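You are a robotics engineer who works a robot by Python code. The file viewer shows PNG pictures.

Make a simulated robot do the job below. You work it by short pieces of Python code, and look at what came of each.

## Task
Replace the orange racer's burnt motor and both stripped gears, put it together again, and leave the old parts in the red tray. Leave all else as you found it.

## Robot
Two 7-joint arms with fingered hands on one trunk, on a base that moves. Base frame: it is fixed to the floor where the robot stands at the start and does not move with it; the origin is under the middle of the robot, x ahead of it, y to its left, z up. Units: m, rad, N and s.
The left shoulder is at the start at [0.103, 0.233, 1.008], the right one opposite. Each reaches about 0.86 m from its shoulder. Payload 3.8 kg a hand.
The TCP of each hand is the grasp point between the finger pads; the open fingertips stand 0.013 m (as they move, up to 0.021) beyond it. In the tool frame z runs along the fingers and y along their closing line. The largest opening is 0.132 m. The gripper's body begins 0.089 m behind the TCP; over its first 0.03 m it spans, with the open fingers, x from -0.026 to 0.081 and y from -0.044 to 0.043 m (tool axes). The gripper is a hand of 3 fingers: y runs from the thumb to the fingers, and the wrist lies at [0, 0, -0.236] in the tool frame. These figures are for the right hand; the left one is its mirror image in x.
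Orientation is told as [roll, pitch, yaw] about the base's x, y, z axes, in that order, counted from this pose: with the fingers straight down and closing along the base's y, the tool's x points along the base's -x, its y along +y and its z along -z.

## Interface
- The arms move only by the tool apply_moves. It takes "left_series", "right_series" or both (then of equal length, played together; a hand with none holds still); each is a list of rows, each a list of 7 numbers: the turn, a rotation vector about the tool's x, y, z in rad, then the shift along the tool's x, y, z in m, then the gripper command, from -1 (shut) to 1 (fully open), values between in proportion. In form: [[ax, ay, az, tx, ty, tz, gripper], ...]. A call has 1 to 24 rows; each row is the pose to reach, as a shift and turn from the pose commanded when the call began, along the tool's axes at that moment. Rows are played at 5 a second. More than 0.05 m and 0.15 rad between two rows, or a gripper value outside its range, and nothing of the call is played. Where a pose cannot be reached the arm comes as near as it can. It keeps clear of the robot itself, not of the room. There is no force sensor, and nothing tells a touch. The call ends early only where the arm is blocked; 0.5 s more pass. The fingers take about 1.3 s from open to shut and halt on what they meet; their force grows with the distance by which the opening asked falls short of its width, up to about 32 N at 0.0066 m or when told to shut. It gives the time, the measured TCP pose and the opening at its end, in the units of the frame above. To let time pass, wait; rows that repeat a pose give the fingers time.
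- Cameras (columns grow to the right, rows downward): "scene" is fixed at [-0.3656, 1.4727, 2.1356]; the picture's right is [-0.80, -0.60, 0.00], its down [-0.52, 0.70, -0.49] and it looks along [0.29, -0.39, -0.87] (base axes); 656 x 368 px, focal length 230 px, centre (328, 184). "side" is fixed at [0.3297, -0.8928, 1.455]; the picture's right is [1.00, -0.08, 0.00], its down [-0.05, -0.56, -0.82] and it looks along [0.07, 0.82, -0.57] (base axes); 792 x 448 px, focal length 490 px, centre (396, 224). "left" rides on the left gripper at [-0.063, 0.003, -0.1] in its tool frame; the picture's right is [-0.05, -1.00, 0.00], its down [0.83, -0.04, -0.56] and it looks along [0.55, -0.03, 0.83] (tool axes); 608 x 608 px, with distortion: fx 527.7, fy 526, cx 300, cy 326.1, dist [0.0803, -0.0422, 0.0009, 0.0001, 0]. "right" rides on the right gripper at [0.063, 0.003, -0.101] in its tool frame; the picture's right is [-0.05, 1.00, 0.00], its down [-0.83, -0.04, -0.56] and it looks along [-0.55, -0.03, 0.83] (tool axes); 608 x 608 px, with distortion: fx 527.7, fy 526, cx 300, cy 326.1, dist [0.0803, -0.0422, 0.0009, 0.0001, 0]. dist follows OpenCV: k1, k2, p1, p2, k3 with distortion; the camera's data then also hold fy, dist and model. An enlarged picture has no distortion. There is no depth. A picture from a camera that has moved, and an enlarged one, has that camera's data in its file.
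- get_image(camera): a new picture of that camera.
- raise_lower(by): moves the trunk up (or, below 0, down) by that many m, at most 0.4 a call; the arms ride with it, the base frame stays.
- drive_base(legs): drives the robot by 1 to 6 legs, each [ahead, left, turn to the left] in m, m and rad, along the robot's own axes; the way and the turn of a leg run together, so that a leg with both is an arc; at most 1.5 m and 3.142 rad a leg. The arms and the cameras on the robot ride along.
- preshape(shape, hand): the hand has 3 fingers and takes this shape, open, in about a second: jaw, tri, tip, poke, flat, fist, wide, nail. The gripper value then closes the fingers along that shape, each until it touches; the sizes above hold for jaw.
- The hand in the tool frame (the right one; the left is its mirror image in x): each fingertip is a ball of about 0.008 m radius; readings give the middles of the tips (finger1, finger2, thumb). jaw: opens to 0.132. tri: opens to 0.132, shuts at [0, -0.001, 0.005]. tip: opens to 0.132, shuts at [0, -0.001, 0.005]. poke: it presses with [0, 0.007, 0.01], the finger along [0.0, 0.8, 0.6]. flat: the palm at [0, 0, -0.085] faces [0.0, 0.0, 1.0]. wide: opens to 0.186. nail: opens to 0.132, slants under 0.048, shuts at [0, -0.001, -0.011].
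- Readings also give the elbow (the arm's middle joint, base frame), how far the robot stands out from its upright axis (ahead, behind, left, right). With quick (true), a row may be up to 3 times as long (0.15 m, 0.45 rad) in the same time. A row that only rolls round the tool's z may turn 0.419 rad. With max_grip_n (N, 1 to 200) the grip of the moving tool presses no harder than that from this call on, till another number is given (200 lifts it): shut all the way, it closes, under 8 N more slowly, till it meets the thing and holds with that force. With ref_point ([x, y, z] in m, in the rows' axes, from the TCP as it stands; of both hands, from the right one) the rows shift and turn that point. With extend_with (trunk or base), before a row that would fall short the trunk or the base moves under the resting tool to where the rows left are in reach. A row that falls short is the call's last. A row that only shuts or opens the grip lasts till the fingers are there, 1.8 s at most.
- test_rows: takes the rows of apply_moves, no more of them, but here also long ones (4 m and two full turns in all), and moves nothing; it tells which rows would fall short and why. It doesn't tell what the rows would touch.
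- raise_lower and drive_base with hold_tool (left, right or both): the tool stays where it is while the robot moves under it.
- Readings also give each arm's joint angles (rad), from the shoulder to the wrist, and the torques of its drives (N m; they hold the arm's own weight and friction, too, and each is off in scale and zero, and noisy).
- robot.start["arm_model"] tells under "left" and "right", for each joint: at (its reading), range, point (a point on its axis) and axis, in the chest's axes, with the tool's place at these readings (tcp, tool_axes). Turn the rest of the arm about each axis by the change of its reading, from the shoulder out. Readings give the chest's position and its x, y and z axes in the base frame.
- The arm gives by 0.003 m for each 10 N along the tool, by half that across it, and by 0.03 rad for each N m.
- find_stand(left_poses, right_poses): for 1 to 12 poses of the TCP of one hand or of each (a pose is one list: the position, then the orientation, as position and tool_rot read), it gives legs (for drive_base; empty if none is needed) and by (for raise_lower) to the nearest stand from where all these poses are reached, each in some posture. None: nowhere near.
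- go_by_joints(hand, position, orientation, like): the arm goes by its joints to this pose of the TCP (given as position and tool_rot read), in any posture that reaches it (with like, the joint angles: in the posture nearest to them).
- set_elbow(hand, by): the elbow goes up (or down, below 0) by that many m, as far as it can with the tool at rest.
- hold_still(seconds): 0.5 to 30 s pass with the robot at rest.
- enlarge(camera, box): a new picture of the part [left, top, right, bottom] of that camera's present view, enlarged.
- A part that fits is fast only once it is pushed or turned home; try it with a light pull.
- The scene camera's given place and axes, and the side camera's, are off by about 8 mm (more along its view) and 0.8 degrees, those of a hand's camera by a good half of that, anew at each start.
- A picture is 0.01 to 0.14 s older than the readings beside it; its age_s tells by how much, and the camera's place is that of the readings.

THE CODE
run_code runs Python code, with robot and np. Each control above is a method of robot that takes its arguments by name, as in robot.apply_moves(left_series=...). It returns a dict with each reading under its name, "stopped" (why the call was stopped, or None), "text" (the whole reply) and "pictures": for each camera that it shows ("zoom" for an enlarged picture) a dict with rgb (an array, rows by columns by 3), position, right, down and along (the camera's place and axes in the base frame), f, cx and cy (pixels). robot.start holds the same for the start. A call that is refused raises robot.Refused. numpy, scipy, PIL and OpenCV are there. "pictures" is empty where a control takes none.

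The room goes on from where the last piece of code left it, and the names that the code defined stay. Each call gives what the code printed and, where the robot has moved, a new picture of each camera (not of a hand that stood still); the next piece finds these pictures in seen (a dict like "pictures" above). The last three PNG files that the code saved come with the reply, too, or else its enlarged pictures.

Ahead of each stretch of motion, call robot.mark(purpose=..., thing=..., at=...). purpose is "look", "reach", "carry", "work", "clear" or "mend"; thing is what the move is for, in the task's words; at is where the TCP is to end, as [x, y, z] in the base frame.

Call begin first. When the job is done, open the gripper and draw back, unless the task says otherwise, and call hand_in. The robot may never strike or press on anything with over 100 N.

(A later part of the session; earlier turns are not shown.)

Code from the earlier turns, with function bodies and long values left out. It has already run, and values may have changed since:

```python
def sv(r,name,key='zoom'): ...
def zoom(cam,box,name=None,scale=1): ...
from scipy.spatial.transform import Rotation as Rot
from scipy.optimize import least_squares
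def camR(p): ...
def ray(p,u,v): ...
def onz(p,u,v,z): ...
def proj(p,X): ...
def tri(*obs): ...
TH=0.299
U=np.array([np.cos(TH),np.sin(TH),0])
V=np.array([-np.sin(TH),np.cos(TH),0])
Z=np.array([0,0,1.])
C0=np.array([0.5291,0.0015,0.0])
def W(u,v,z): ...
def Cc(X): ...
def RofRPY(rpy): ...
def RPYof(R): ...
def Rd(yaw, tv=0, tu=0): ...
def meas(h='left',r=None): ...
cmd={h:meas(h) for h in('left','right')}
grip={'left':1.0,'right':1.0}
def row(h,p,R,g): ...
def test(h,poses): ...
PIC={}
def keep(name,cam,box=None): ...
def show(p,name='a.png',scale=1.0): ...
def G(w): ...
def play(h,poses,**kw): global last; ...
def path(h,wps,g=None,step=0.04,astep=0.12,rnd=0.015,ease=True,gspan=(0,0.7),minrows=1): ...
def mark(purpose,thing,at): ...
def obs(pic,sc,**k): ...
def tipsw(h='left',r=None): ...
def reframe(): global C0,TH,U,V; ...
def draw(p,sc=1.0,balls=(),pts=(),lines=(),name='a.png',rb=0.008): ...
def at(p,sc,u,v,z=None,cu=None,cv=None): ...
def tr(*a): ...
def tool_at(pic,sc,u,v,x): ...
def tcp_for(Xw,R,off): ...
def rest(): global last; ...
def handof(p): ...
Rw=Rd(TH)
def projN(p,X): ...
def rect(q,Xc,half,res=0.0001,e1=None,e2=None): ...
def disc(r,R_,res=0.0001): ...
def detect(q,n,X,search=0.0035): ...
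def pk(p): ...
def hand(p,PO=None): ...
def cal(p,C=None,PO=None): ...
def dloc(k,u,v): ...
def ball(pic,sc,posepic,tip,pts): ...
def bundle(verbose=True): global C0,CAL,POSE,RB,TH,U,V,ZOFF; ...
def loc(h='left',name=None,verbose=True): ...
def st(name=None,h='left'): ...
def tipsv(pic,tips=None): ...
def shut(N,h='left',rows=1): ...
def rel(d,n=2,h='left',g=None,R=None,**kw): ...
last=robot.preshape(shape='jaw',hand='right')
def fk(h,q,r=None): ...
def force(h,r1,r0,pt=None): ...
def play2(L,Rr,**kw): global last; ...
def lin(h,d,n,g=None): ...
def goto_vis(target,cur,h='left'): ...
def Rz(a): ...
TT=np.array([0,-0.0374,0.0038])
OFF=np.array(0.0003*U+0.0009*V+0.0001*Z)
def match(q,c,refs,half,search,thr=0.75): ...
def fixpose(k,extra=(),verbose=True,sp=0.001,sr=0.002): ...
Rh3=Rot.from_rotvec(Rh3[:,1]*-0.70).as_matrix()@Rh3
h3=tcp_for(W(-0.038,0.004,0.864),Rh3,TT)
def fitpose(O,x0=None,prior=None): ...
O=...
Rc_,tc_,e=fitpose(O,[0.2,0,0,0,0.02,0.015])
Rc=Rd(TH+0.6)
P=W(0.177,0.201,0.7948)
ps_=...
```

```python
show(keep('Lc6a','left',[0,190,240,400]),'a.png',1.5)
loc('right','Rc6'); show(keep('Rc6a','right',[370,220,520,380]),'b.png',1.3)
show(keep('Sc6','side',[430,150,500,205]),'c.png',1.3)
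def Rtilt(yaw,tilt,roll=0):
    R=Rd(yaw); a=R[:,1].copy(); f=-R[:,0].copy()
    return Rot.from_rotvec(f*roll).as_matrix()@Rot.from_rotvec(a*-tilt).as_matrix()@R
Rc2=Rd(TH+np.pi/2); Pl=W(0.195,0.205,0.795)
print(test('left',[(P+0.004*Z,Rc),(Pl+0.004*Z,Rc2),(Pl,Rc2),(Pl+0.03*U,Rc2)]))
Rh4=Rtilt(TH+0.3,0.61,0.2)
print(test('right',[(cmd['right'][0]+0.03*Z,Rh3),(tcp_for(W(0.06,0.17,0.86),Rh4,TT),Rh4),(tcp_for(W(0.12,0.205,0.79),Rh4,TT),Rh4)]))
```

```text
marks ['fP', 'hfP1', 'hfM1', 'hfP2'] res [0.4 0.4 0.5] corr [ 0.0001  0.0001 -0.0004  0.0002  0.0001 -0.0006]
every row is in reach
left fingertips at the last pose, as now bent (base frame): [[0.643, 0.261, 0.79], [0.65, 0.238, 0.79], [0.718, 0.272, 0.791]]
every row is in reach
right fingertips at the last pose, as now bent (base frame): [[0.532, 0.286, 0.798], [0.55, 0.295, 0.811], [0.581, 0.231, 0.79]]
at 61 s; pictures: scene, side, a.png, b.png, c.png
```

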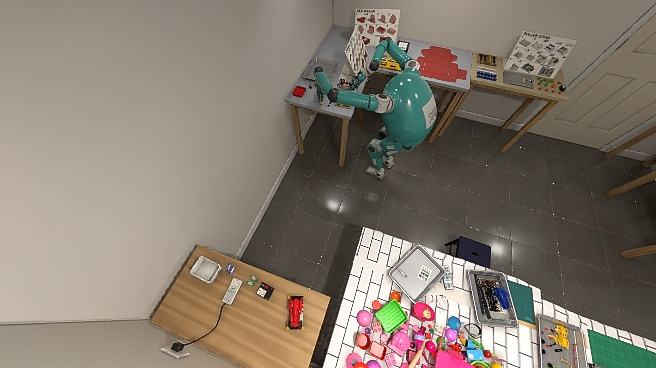

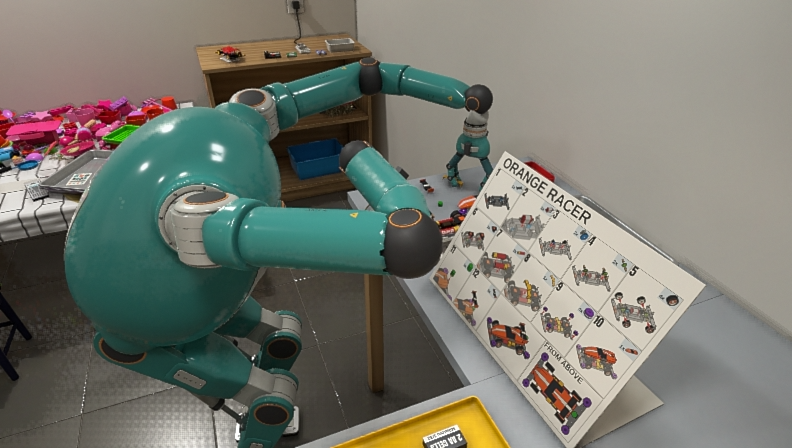

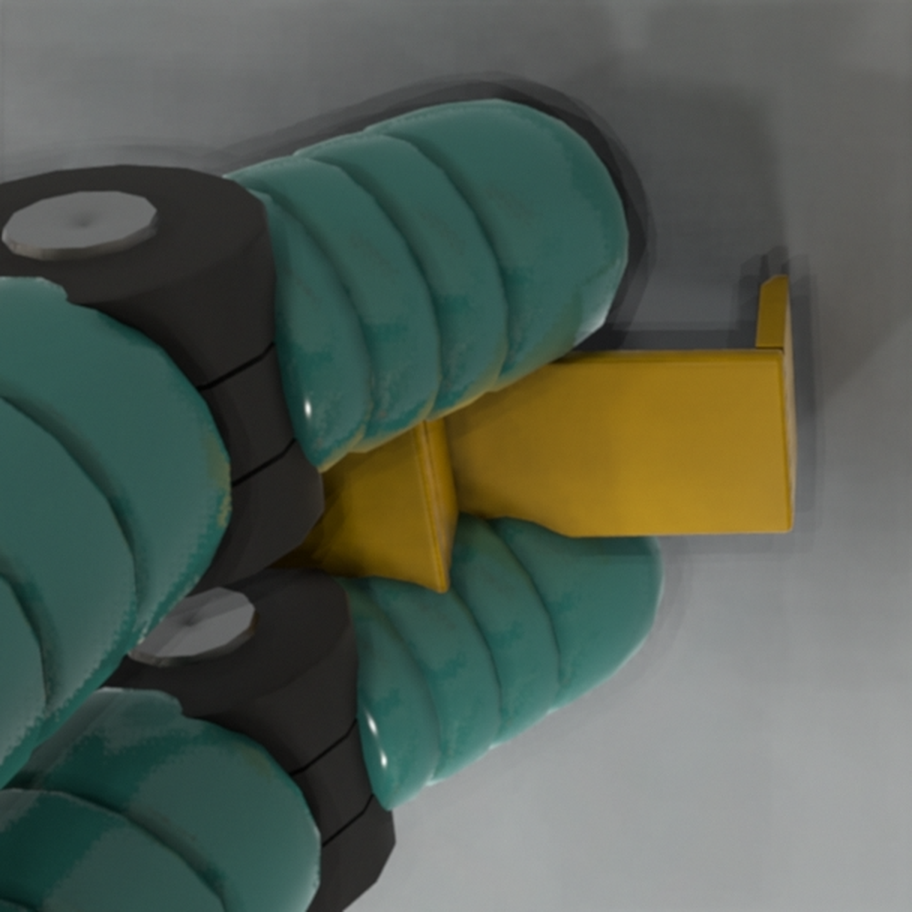

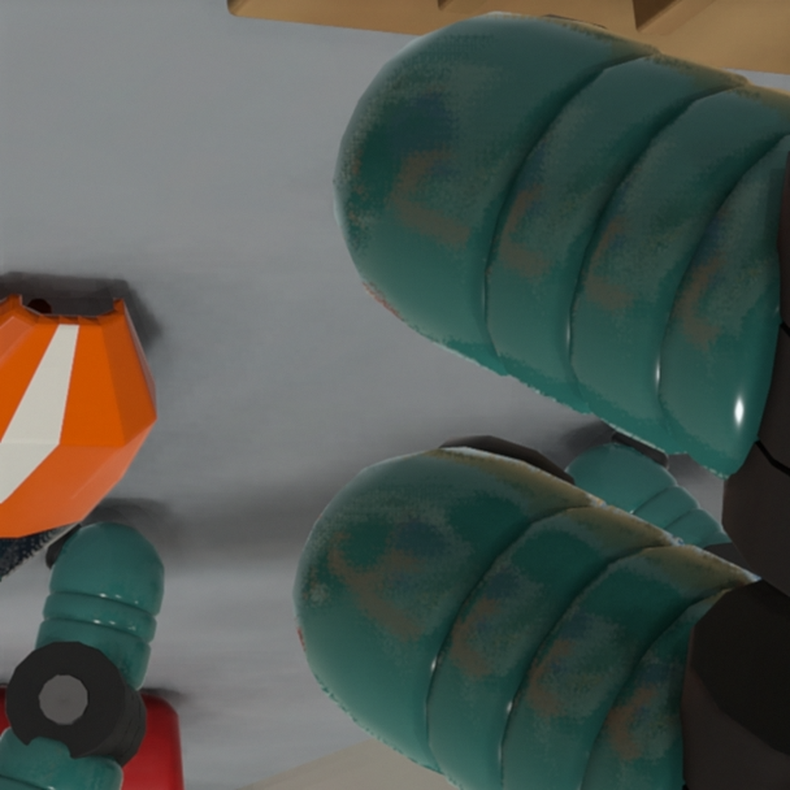

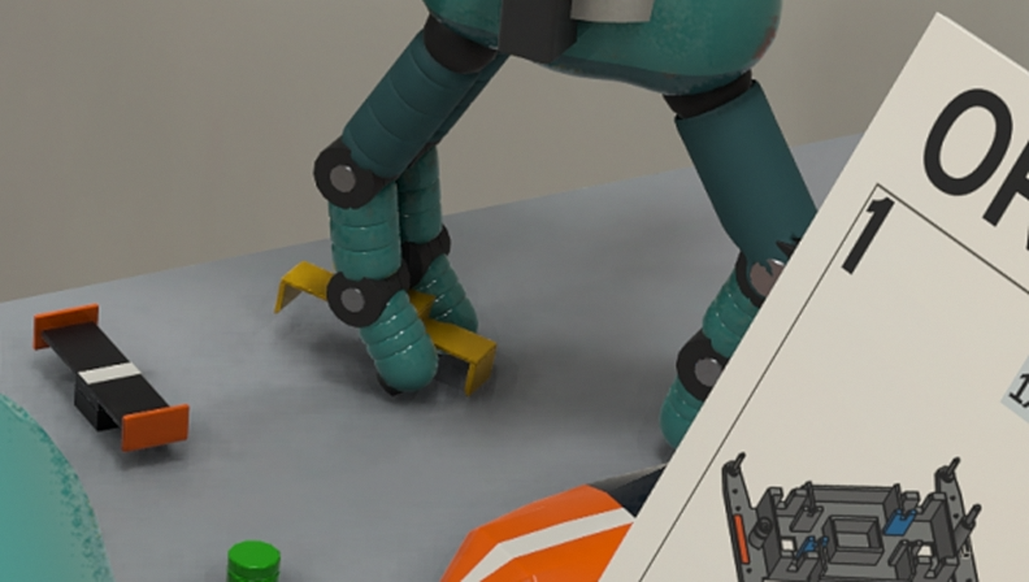

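```python
mark('mend',"the orange racer's battery clip",Pl)
h4=tcp_for(W(0.108,0.205,0.828),Rh4,TT)
L=path('left',[(P+0.008*Z,Rc),(Pl+0.008*Z,Rc2),(Pl+0.0005*Z,Rc2)],rnd=0.006,minrows=14)
Rr=path('right',[(cmd['right'][0]+0.032*Z,Rh3),(tcp_for(W(0.03,0.12,0.875),Rh4,TT),Rh4),(tcp_for(W(0.085,0.195,0.85),Rh4,TT),Rh4),(h4,Rh4)],rnd=0.02,minrows=15)
play2(L,Rr)
p,R=st('Lc7'); p,R=st('Rc7','right'); free_r=last
show(keep('Lc7a','left',[0,190,240,400]),'a.png',1.2)
show(keep('Rc7a','right',[60,150,320,410]),'b.png',1.5)
```

```text
no landmarks
t 64.2 vis [0.195  0.2033 0.7957] read [0.1947 0.2046 0.7972] cmd [0.195  0.205  0.7955] rpy [-0.0001 -0.0049  1.8728] w 0.0576
 tips tool [[-0.0121, 0.0364, 0.0048], [0.0118, 0.0368, 0.0064], [-0.0005, -0.0384, 0.0037]] car [[0.1586, 0.2153, 0.791], [0.1582, 0.1914, 0.7892], [0.2334, 0.2038, 0.792]]
 tau [17.17, 5.1, 5.2, -0.73, -0.07, 0.02, -0.16] q [2.122, 1.051, -1.513, 1.15, -1.375, 1.496, 0.859]
 no landmarks
t 64.2 vis [0.0947 0.2395 0.8392] read [0.0956 0.2392 0.8397] cmd [0.0953 0.2388 0.8385] rpy [ 0.2436 -0.5996  0.4651] w 0.0552
 tips tool [[0.0116, 0.0366, 0.0055], [-0.0122, 0.036, 0.0047], [-0.0001, -0.0373, 0.0052]] car [[0.0773, 0.274, 0.8356], [0.0964, 0.2764, 0.8495], [0.1084, 0.2064, 0.8277]]
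 tau [17.06, 3.61, 5.84, 0.02, -0.38, 0.45, 0.11] q [2.201, 0.304, -1.311, 1.354, 1.194, -1.091, -0.485]
at 64 s; pictures: scene, right, left, side, a.png, b.png
```

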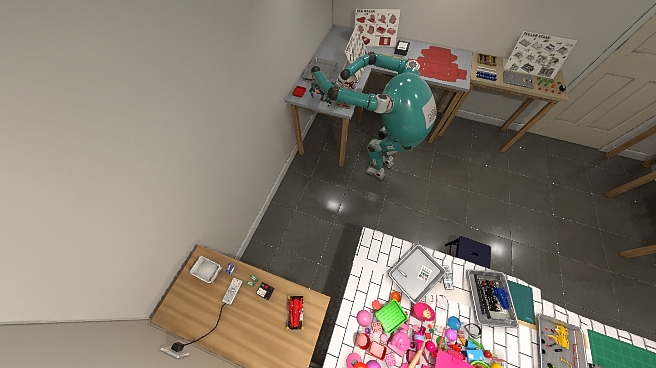

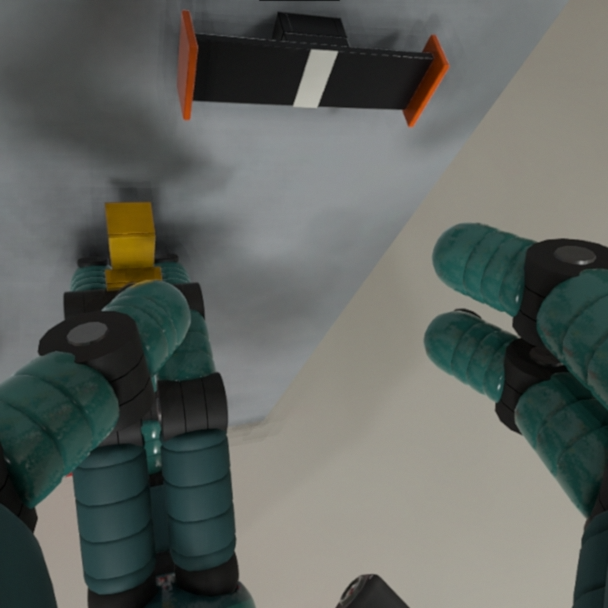

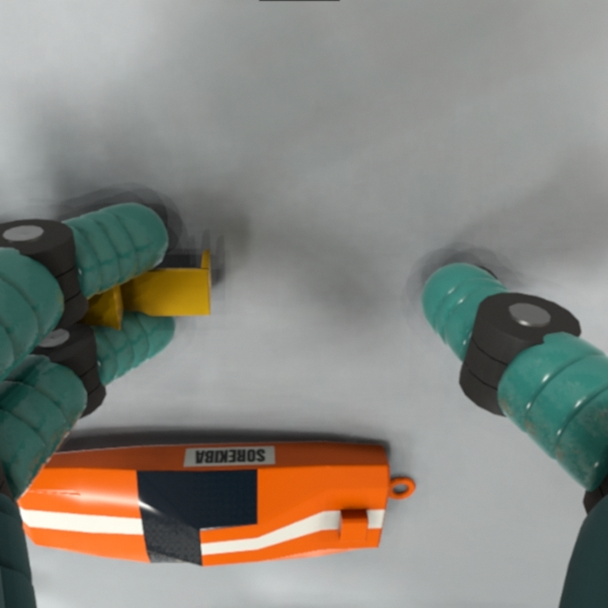

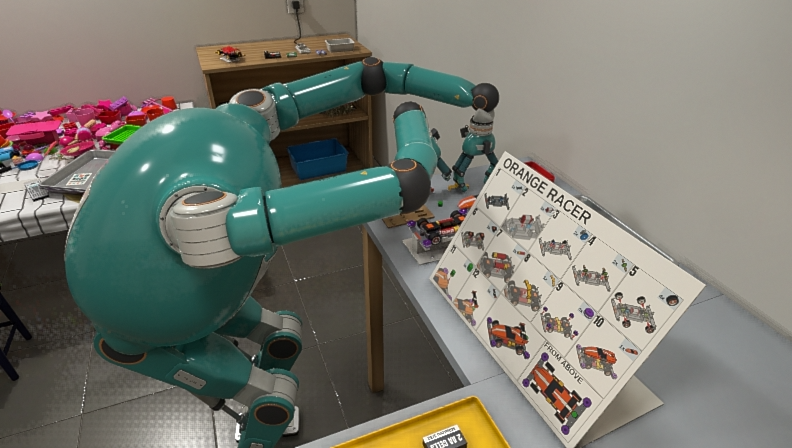

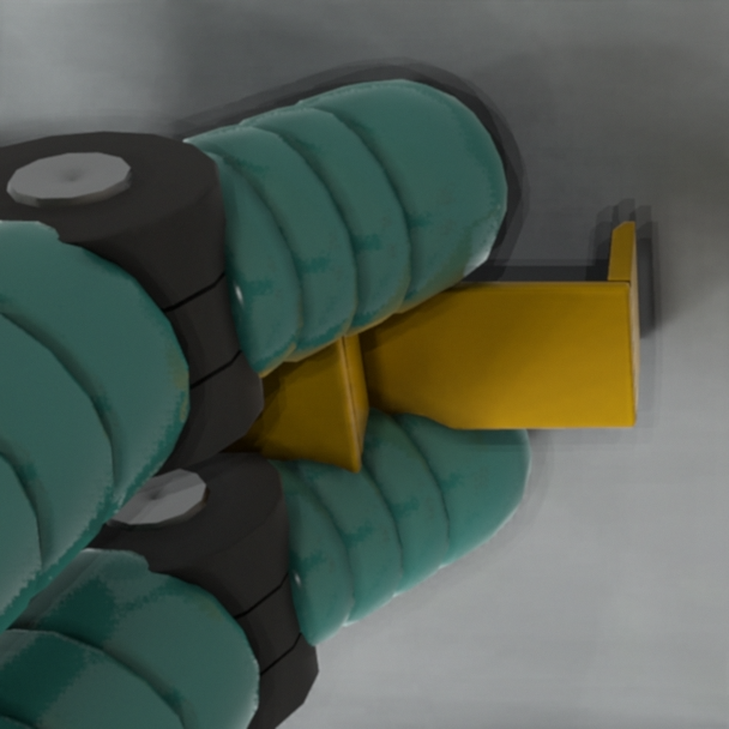

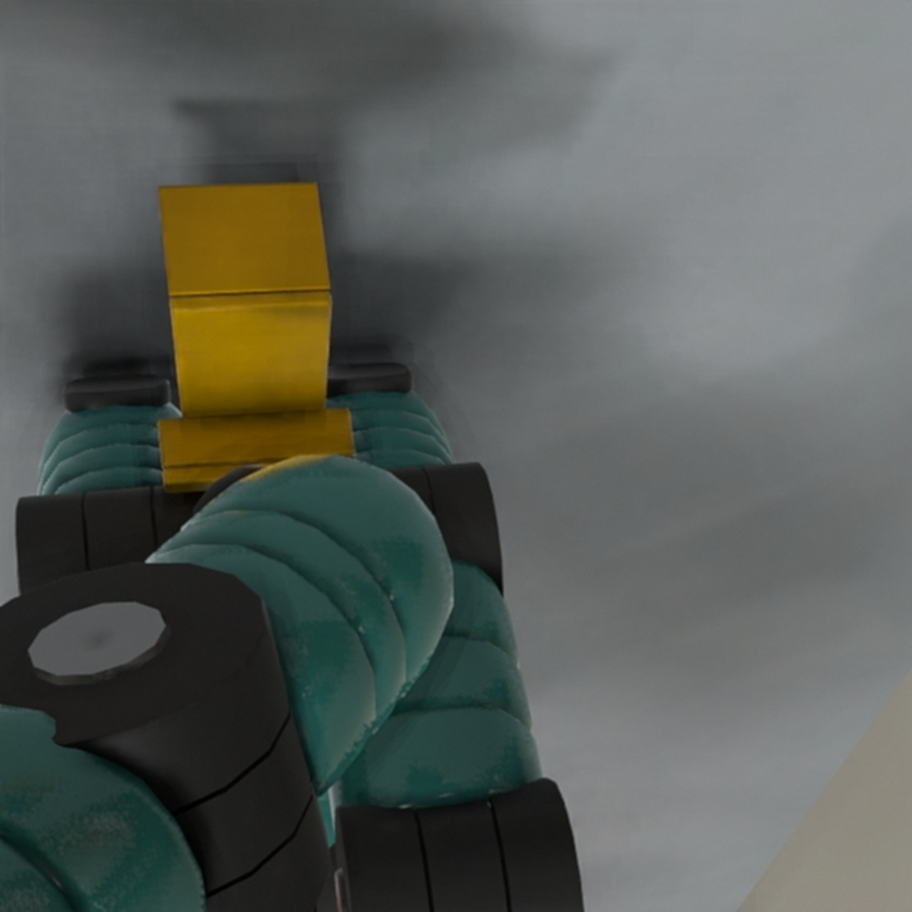

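```python
O=[('Lc7a',1.2,630,287,(0.006,-0.0287,0.838)),('Lc7a',1.2,635,427,(-0.006,-0.0287,0.838)),('Lc7a',1.2,634,222,(0.006,-0.0287,0.8276)),('Lc7a',1.2,358,471,(-0.0078,-0.0097,0.844)),
   ('Rc7a',1.5,160,187,(-0.006,0.0287,0.8276)),('Rc7a',1.5,317,183,(0.006,0.0287,0.8276)),('Rc7a',1.5,171,305,(-0.006,0.0287,0.838)),('Rc7a',1.5,331,301,(0.006,0.0287,0.838))]
Rc_,tc_,e=fitpose(O,[0,0,1.57,0.15,0.2,-0.045]); print(Rot.from_matrix(Rc_).as_rotvec(),e)
for m in[(0,-0.028,0.8276),(0,0.028,0.8276),(0,0.0287,0.838),(0,0.022,0.838)]: print(m,Rc_@m+tc_)
p,R=hand('Rc7'); print('thumb',Cc(p+R@TT),'nail',[Cc(p+R@(TT+np.array([x,-0.0055,0.0095]))) for x in(-0.005,0.005)])
```

```text
[0.0809 0.098  1.5601] [0.38 0.31 0.19 1.53 0.06 0.18 0.27 0.42]
(0, -0.028, 0.8276) [0.1736 0.2028 0.7819]
(0, 0.028, 0.8276) [0.1179 0.2034 0.7882]
(0, 0.0287, 0.838) [0.1184 0.2035 0.7986]
(0, 0.022, 0.838) [0.1251 0.2034 0.7979]
thumb [0.1076 0.2058 0.8287] nail [array([0.118 , 0.2044, 0.8229]), array([0.1099, 0.2031, 0.8172])]
at 64 s; pictures: none, as the robot has not moved
```

```python
c=cmd['right'][0]; d=0.0135*U+0.0004*V
mark('mend',"the orange racer's battery clip",c+d-0.034*Z)
play('right',[(c+d*0.6-0.005*Z,Rh4,grip['right']),(c+d-0.013*Z,Rh4,grip['right'])]+[(c+d-z*Z,Rh4,grip['right']) for z in(0.020,0.026,0.031,0.034)])
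p,R=st('Rc8','right'); print('FR',force('right',last,free_r)); free_l=last
show(keep('Rc8a','right',[60,200,320,460]),'b.png',1.3)
show(keep('Sc8','side',[420,155,490,210]),'c.png',1.2)
```

```text
no landmarks
t 65.9 vis [0.1107 0.2404 0.8126] read [0.1102 0.2398 0.8125] cmd [0.1088 0.2392 0.8045] rpy [ 0.2298 -0.6096  0.4721] w 0.0552
 tips tool [[0.0116, 0.0366, 0.0055], [-0.0122, 0.036, 0.0047], [0.0004, -0.0368, 0.0031]] car [[0.0933, 0.2748, 0.8084], [0.1123, 0.2773, 0.8225], [0.1228, 0.2068, 0.803]]
 tau [11.18, -0.44, 1.83, 0.61, 1.34, -0.4, 0.33] q [2.161, 0.265, -1.333, 1.279, 1.154, -1.045, -0.522]
FR [ -2.7   2.3 -11.8]
at 66 s; pictures: scene, right, side, b.png, c.png
```

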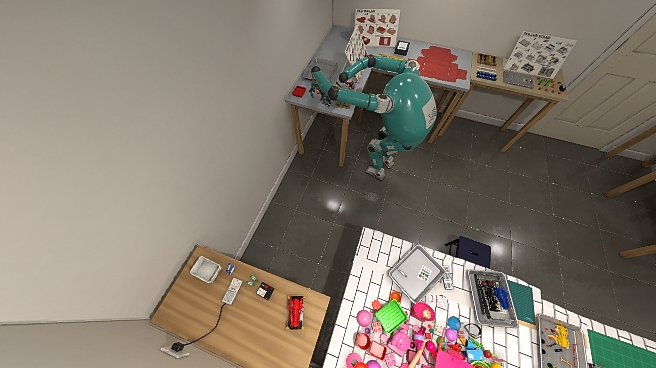

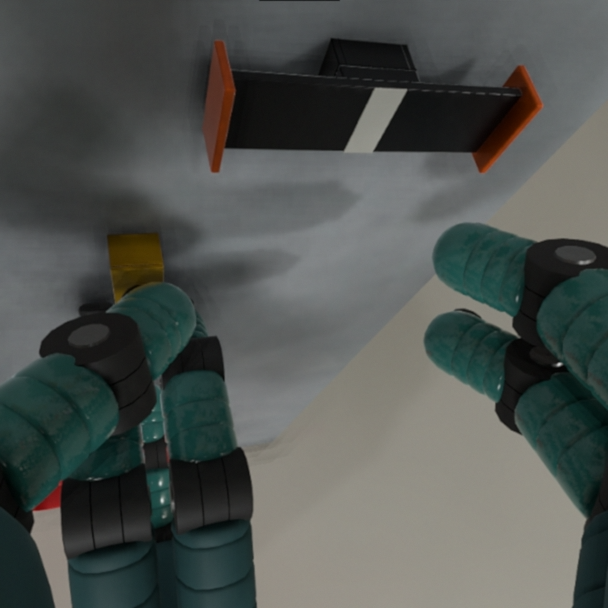

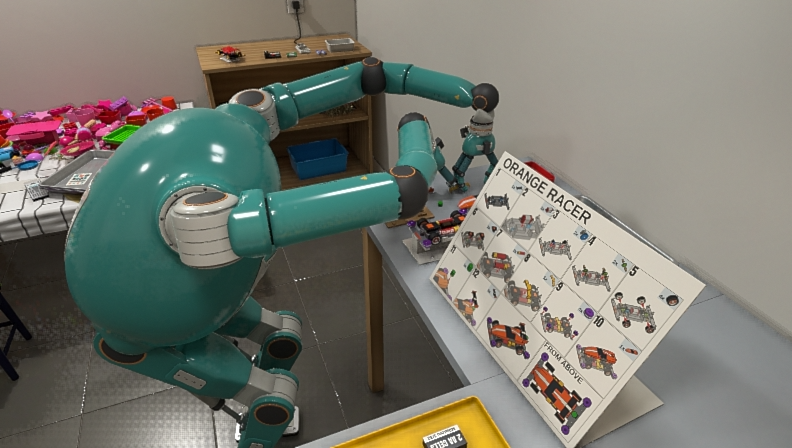

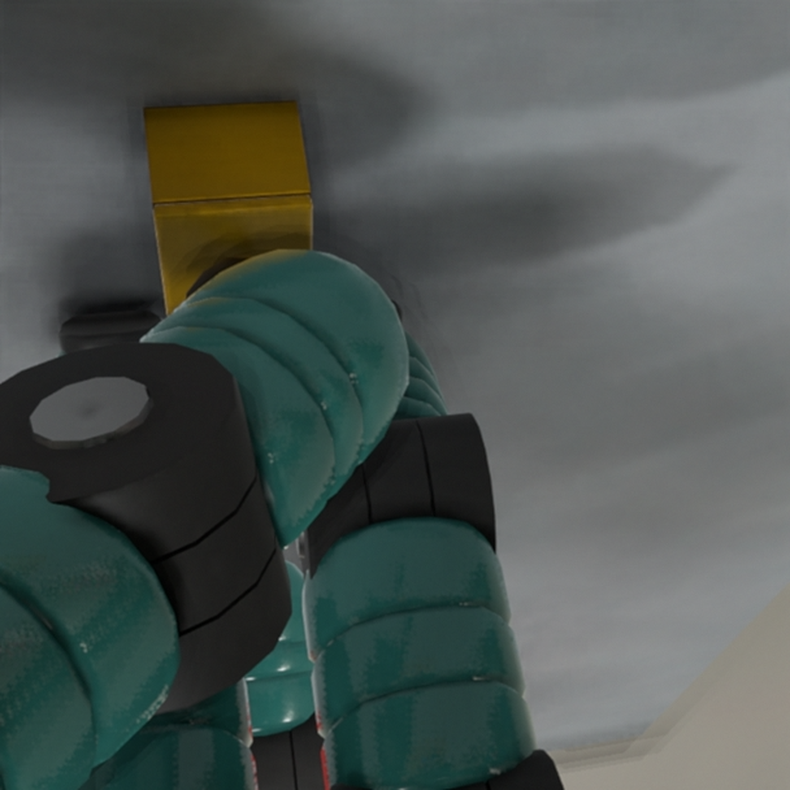

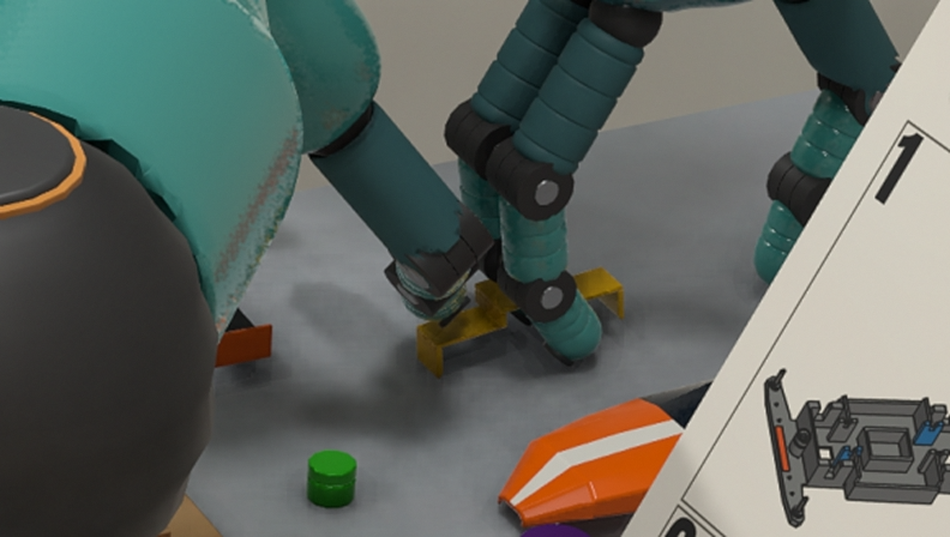

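```python
mark('mend',"the orange racer's battery clip",cmd['left'][0]+0.027*U)
play2(lin('left',[0.027,0,0],10),lin('right',[0,0,-0.003],1))
p,R=st('Lc9'); print('FL',force('left',last,free_l),'FR',force('right',last,free_r))
show(keep('Sc9','side',[420,155,490,210]),'c.png',1.2)
```

```text
no landmarks
t 68.4 vis [0.2226 0.2051 0.7955] read [0.2228 0.2059 0.7964] cmd [0.222  0.205  0.7955] rpy [-0.0008 -0.0059  1.8735] w 0.056
 tips tool [[-0.0118, 0.0355, 0.0049], [0.0118, 0.0347, 0.005], [-0.0005, -0.0384, 0.0037]] car [[0.1871, 0.2168, 0.7907], [0.188, 0.1932, 0.7904], [0.261, 0.2057, 0.7919]]
 tau [18.25, 4.69, 4.66, -0.27, -0.11, 0.01, -0.06] q [2.119, 0.967, -1.51, 0.948, -1.375, 1.518, 0.74]
FL [ 0.9 -0.   0.3] FR [ -6.1  -0.7 -15.4]
at 68 s; pictures: scene, left, side, c.png
```

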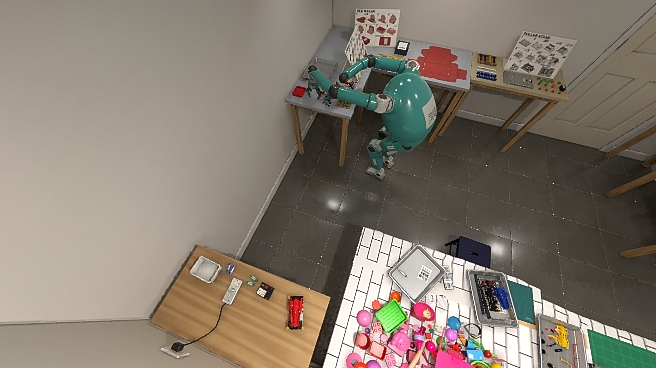

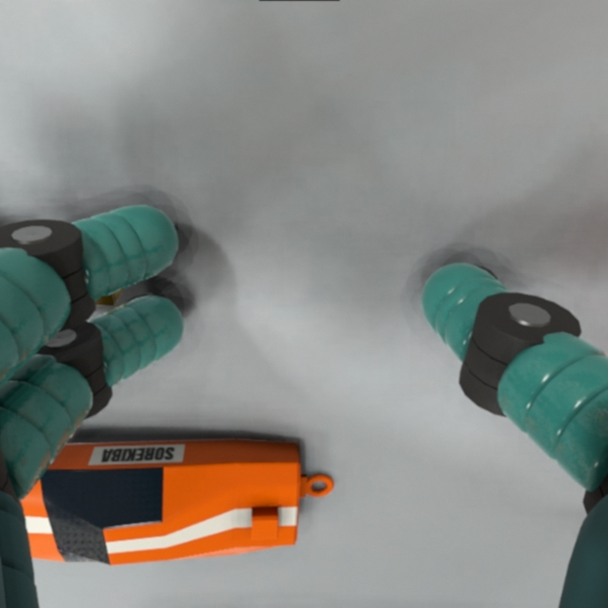

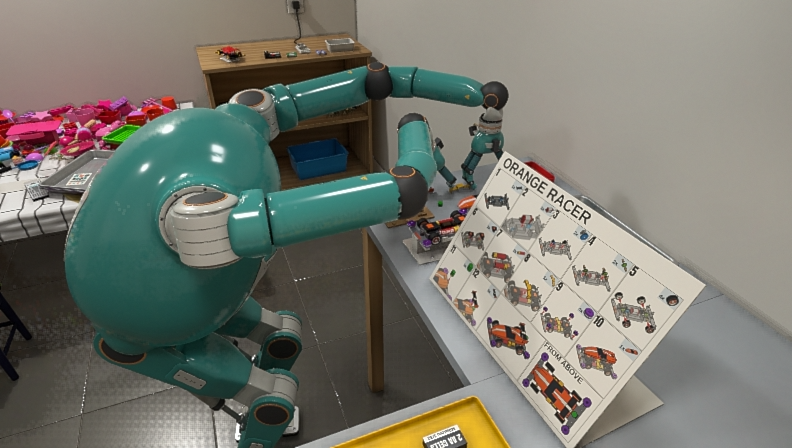

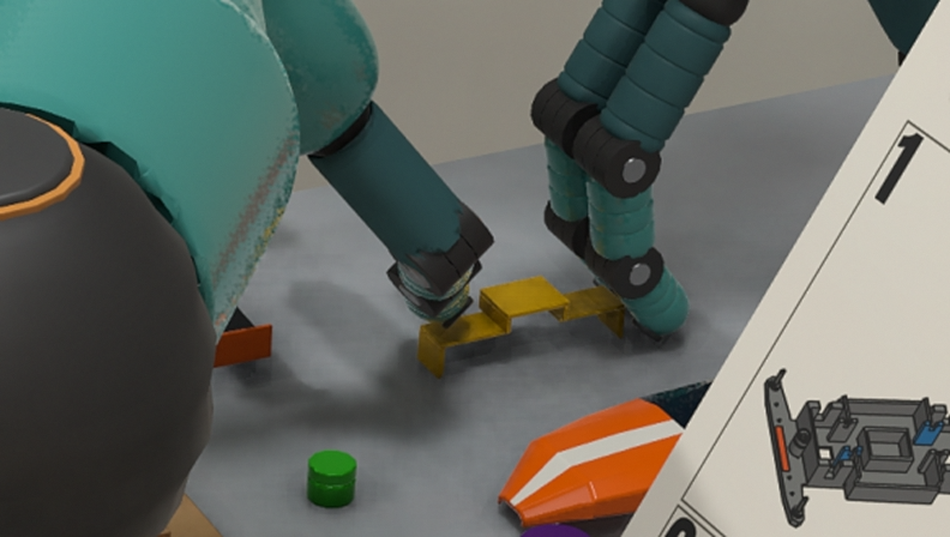

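```python
mark('clear',"the orange racer's battery clip",cmd['left'][0]+0.07*Z)
c=cmd['left'][0]
L=path('left',[(c+0.003*U+0.015*Z,Rc2),(W(0.19,0.18,0.875),Rd(TH+1.0))],rnd=0.01,minrows=10)
c=cmd['right'][0]
Rr=path('right',[(c+0.002*U+0.03*Z,Rh4),(tcp_for(W(0.07,0.18,0.86),Rh4,TT),Rh4),(tcp_for(W(-0.03,0.04,0.885),Rh3,TT),Rh3),(h3+0.004*Z,Rh3)],rnd=0.015,minrows=14)
play2(L,Rr)
p,R=st('Lc10'); show(PIC['Lc10'],'a.png')
mark('reach',"the orange racer's rear gear cover",W(0.036,0,0.85))
last=robot.preshape(shape='nail',hand='left'); grip['left']=1.0
print(last['left_fingertips'],last['left_grip_width'])
play('left',path('left',[(W(0.12,0.08,0.89),Rd(TH+0.4)),(W(0.036,0.0,0.885)-OFF,Rw),(W(0.036,0.0,0.875)-OFF,Rw)],g=G(0.032),gspan=(0,0.55),rnd=0.015,minrows=12))
p,R=st('Ln1'); p,R=st('Rn1','right'); free_r=last
show(keep('Rn1a','right',[60,250,360,550]),'b.png',1.5)
show(keep('Sn1','side',[420,165,510,235]),'c.png',1.3)
```

```text
marks ['rP', 'hrP1'] res [0.5 0.6 0.7] corr [-0.0011 -0.0009  0.0006 -0.0007  0.0006 -0.0002]
t 71.6 vis [0.1895 0.1796 0.875 ] read [0.1902 0.1803 0.8756] cmd [0.19  0.18  0.875] rpy [-0.0016 -0.0003  1.3015] w 0.0578
 tips tool [[-0.0123, 0.0368, 0.0041], [0.0106, 0.0379, 0.0056], [-0.0005, -0.0384, 0.0037]] car [[0.1651, 0.2098, 0.8708], [0.1519, 0.1911, 0.8693], [0.2221, 0.1593, 0.8713]]
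 tau [17.04, 3.59, 4.99, -0.88, -0.11, 0.05, -0.02] q [2.236, 1.002, -1.447, 1.072, -1.365, 1.656, 0.297]
[[-0.0125, 0.0731, 0.0065], [0.012, 0.0728, 0.0051], [0.0, -0.0731, 0.0054]] 0.1266
 marks ['rP', 'rM', 'fP', 'fM', 'hrP1', 'hrM1', 'hrP2', 'hfP1', 'hfM1', 'rlFP', 'rlRP', 'rlFM', 'rlRM', 'flRP', 'flRM'] res [2.2 2.3 2.5] corr [ 0.0016  0.      0.0006 -0.0008  0.0003 -0.0008]
t 75.4 vis [ 0.0368 -0.0007  0.875 ] read [ 0.0361 -0.0015  0.8752] cmd [ 0.0357 -0.0009  0.8749] rpy [ 0.0033 -0.0041  0.2987] w 0.0325
 tips tool [[-0.0116, 0.0229, -0.0112], [0.0119, 0.0238, -0.0112], [-0.0006, -0.0245, -0.0119]] car [[0.0484, 0.0222, 0.8864], [0.0249, 0.0231, 0.8863], [0.0373, -0.0252, 0.8869]]
 tau [16.52, 5.42, 5.81, -0.84, -0.07, -0.03, 0.0] q [2.304, 0.703, -1.377, 1.342, -1.353, 1.641, -0.12]
 marks ['fP', 'hfP1', 'hfM1', 'hfP2'] res [0.2 0.3 0.4] corr [ 0.0004  0.0002 -0.0003  0.0002 -0.0006 -0.0007]
t 75.4 vis [-0.0521  0.0402  0.8724] read [-0.0514  0.0392  0.8719] cmd [-0.0514  0.039   0.8709] rpy [ 0.0022 -0.702   0.5972] w 0.0559
 tips tool [[0.0116, 0.0366, 0.0055], [-0.0122, 0.036, 0.0047], [-0.0002, -0.0371, 0.0036]] car [[-0.068, 0.0737, 0.8608], [-0.0509, 0.0783, 0.8768], [-0.0389, 0.0055, 0.8697]]
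 tau [13.14, 2.17, 5.58, -1.2, -0.54, 0.1, 0.03] q [2.182, 0.981, -1.311, 2.351, 1.063, -1.314, -0.201]
at 75 s; pictures: scene, right, left, side, a.png, b.png, c.png
```

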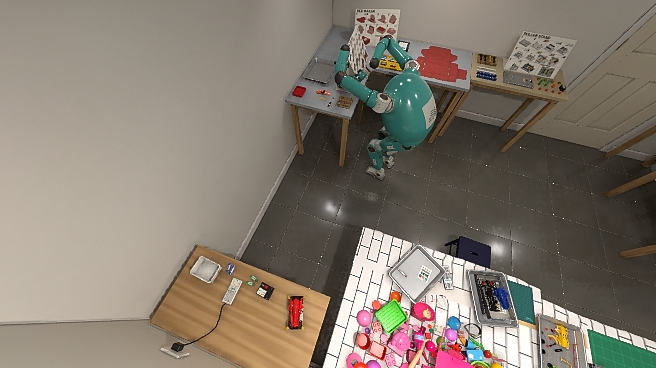

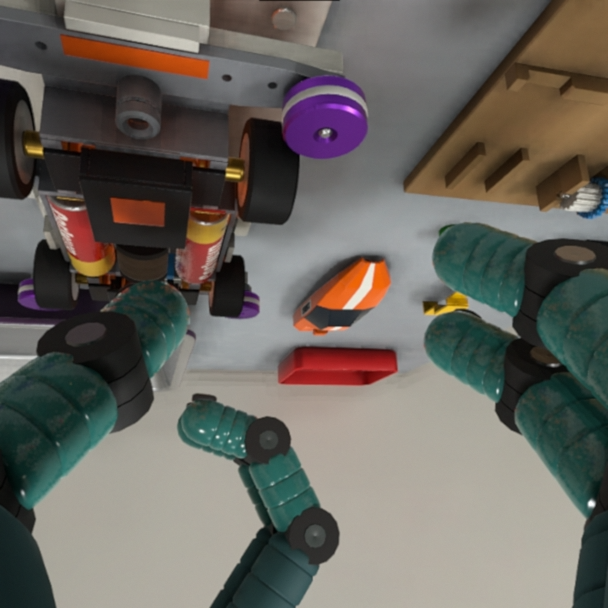

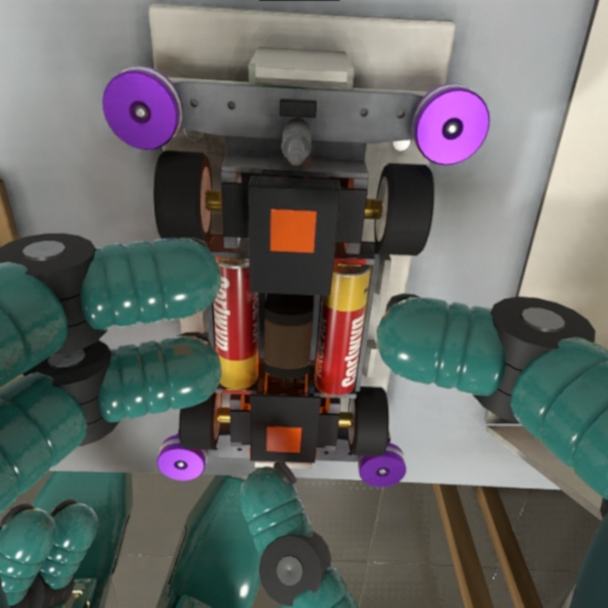

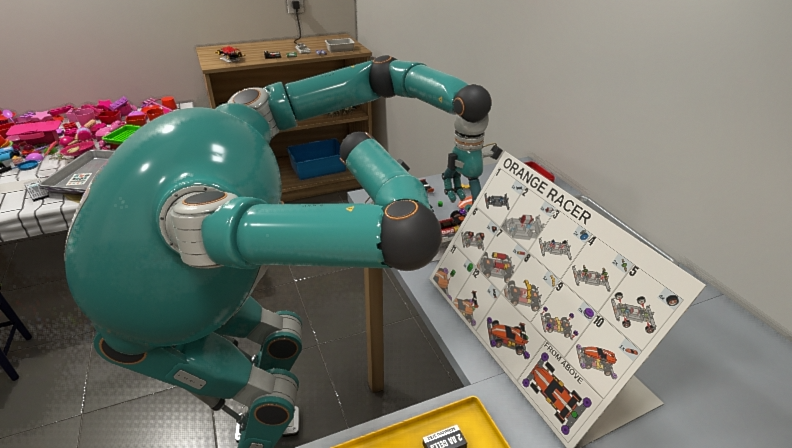

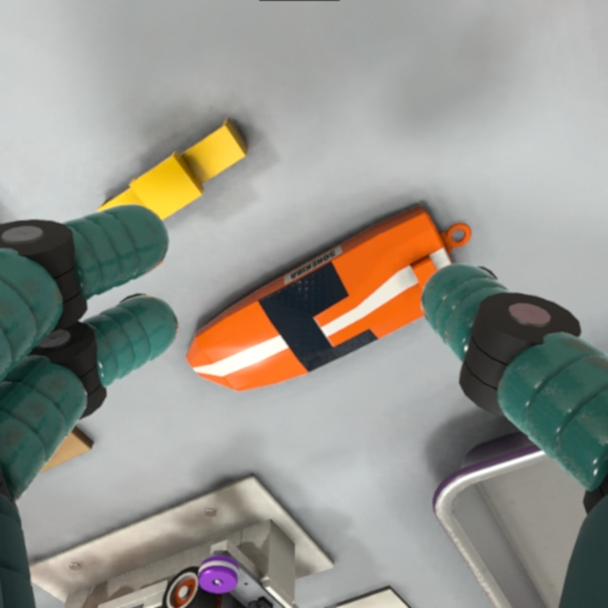

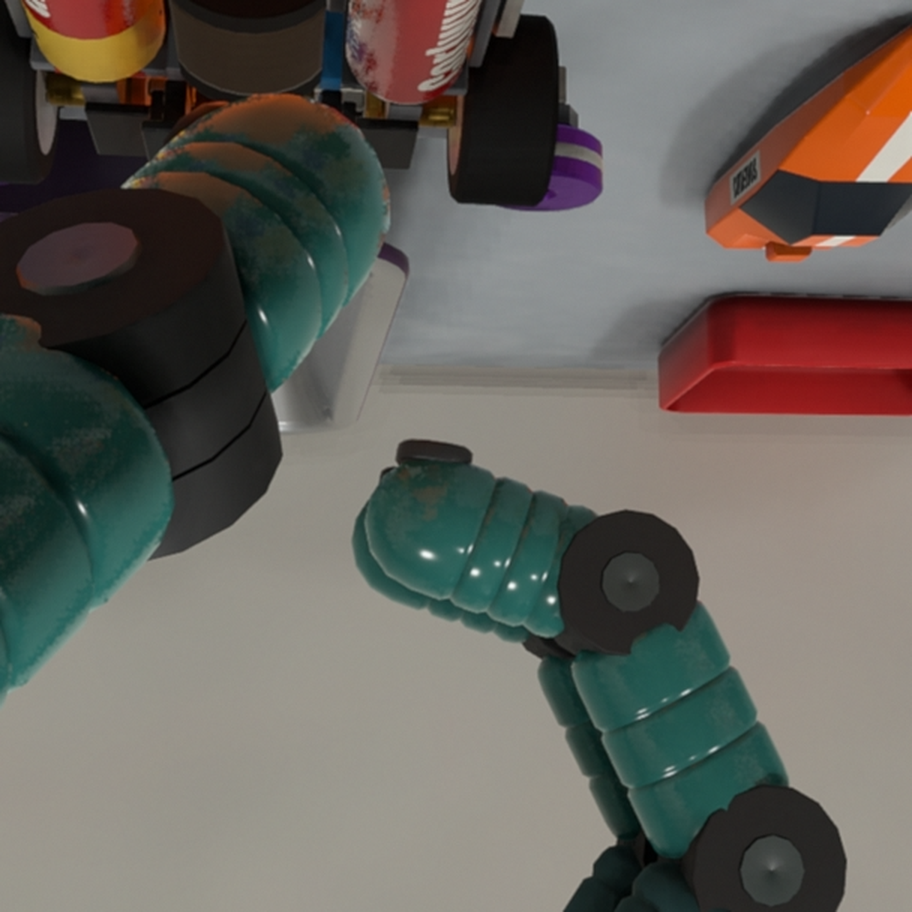

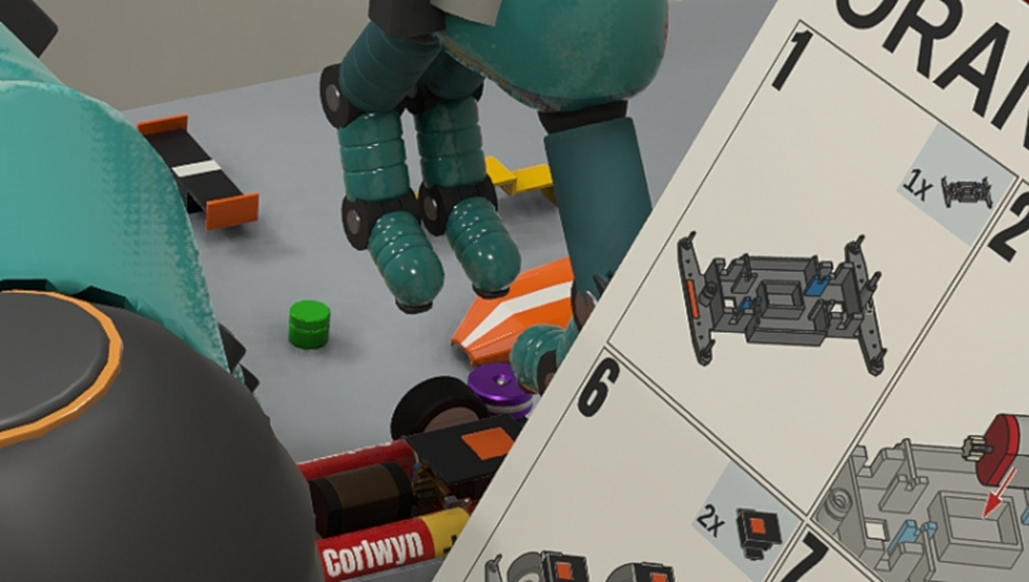

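```python
p,R=hand('Ln1')
def intool(pic,sc,u,v,x,pose):
    o,d=ray(cal(pic),(u+.5)/sc-.5,(v+.5)/sc-.5); p,R=pose; o=R.T@(o-p); d=R.T@d
    return o+d*(x-o[0])/d[0]
show(keep('Rn1b','right',[165,380,265,480]),'a.png',1.3)
for n,(u,v,x) in dict(tipbot=(400,441,0.0165),tipbot2=(400,441,0.008),heel=(471,449,0.017),ballfront=(366,520,0.012),hub=(631,580,0.0215),hub2=(773,868,0.0225),knucklebot=(630,511,0.021)).items(): print(n,intool('Rn1a',1.5,u,v,x,(p,R)))
show(keep('Ln1a','left',[190,130,400,340]),'b.png',1.6)
show(keep('Ln1b','left',[190,270,400,480]),'c.png',1.6)
```

```text
tipbot [ 0.0165  0.0182 -0.0031]
tipbot2 [ 0.008   0.0187 -0.0017]
heel [ 0.017  0.026 -0.004]
ballfront [ 0.012   0.0149 -0.0113]
hub [ 0.0215  0.0432 -0.019 ]
hub2 [ 0.0225  0.058  -0.0493]
knucklebot [ 0.021   0.0433 -0.0114]
at 75 s; pictures: a.png, b.png, c.png
```

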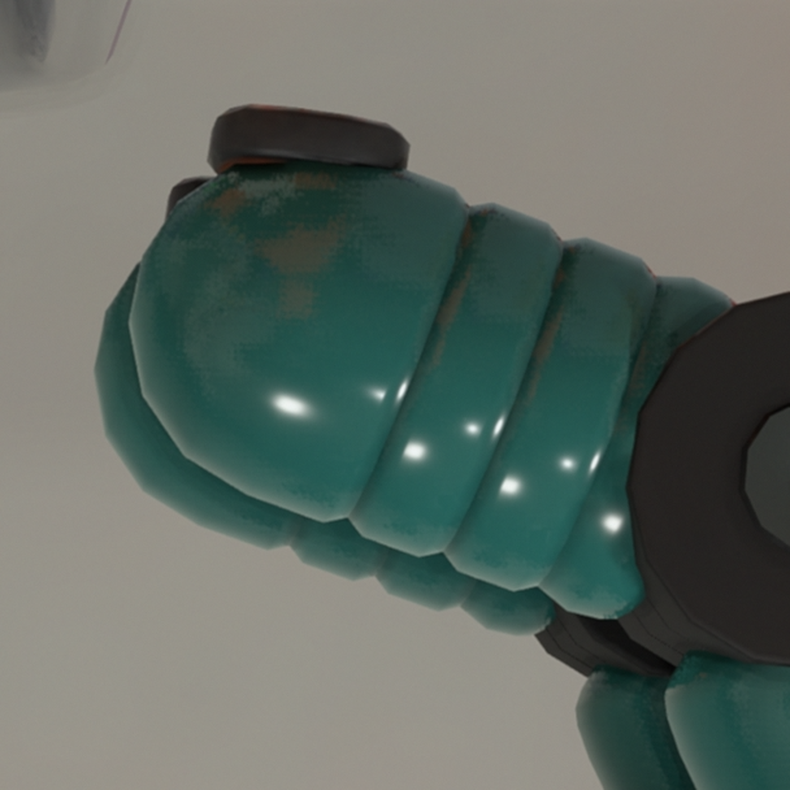

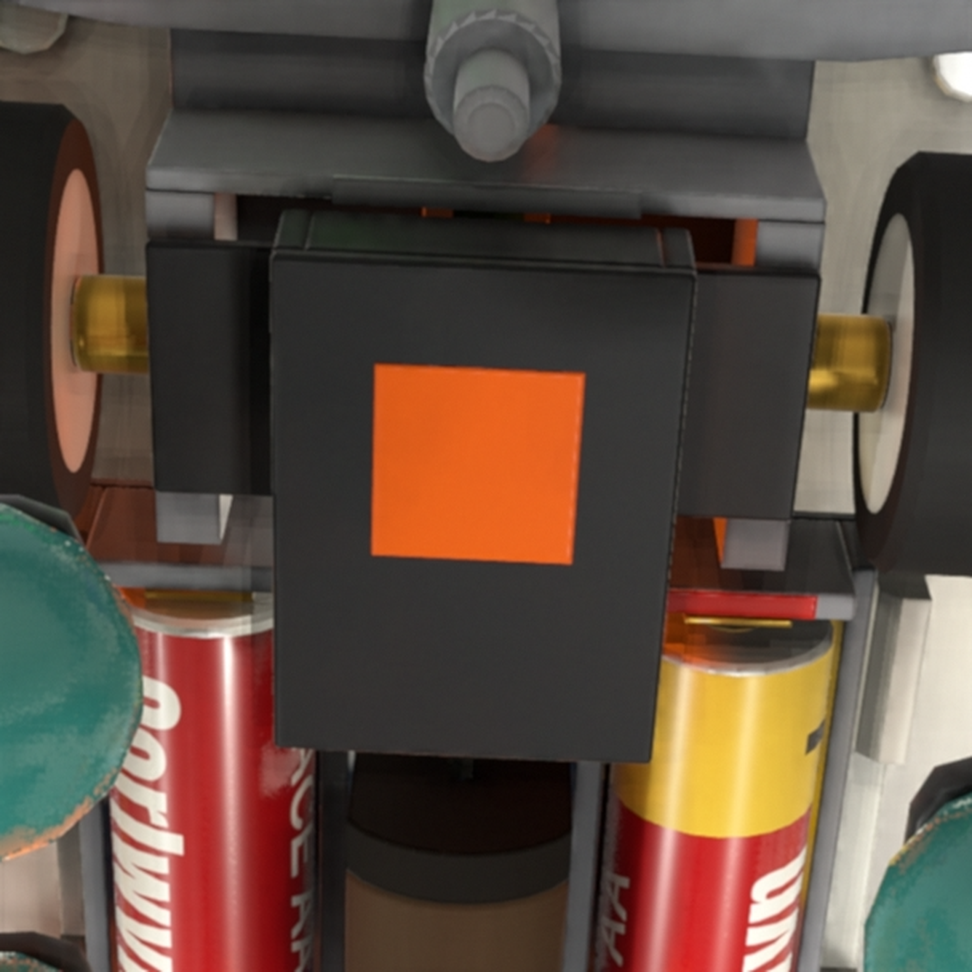

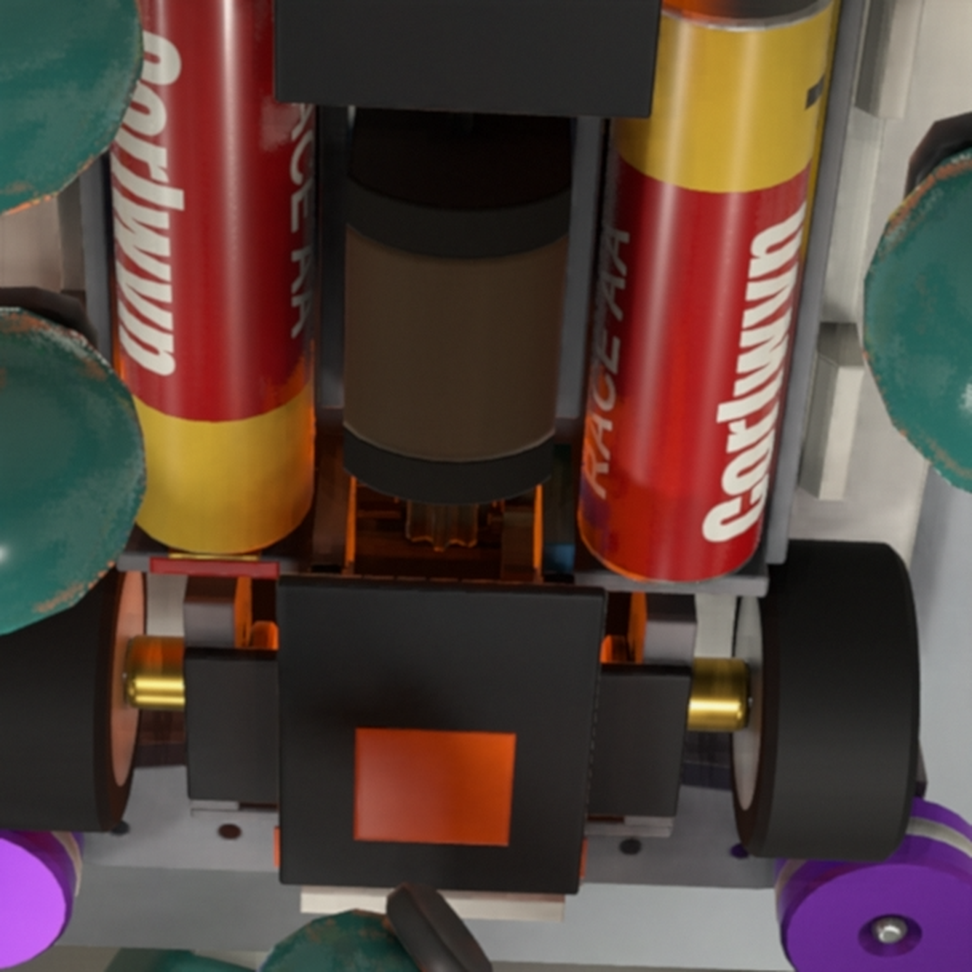

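```python
p,R=hand('Ln1'); t=goto_vis(W(0.036,0.0004,0.8380),p)
mark('reach',"the orange racer's rear gear cover",t)
L=path('left',[(t+0.014*Z,Rw),(t,Rw)],step=0.010,rnd=0.004,g=G(0.0245),gspan=(0,0.3))
Rr=lin('right',[0,0,-0.0145],3)+[(cmd['right'][0]-d*Z,Rh3,grip['right']) for d in(0.019,0.0225)]
play2(L,Rr)
p,R=st('Ln2'); free_l=last; print('FR',force('right',last,free_r))
loc('right','Rn2'); show(keep('Rn2a','right',[130,240,330,440]),'a.png',1.2)
show(keep('Sn2','side',[425,195,485,240]),'c.png',1.3)
```

```text
marks ['rP', 'rM', 'fP', 'fM', 'hrP1', 'hrM1', 'rlFP', 'rlRP', 'rlFM', 'rlRM', 'flRM'] res [1.7 2.  2.4] corr [ 0.0006  0.0006  0.0007 -0.0001  0.0009 -0.002 ]
t 76.8 vis [ 0.0355 -0.0004  0.8381] read [ 0.0358 -0.0008  0.836 ] cmd [0.0349 0.0002 0.8379] rpy [ 0.0019 -0.004   0.3008] w 0.0237
 tips tool [[-0.0119, 0.0191, -0.0109], [0.0117, 0.0198, -0.0112], [-0.0002, -0.0199, -0.0125]] car [[0.0473, 0.0187, 0.8491], [0.0237, 0.0194, 0.8493], [0.0356, -0.0203, 0.8505]]
 tau [17.28, 5.07, 6.42, -0.57, -0.17, -0.04, -0.01] q [2.244, 0.7, -1.396, 1.379, -1.393, 1.583, -0.101]
FR [ -0.9   1.2 -11.7]
 marks ['fP', 'hfP1', 'hfM1', 'hfP2'] res [0.2 0.2 0.2] corr [-0.     -0.0001 -0.0004 -0.0004  0.0003 -0.0006]
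at 77 s; pictures: scene, right, left, side, a.png, c.png
```

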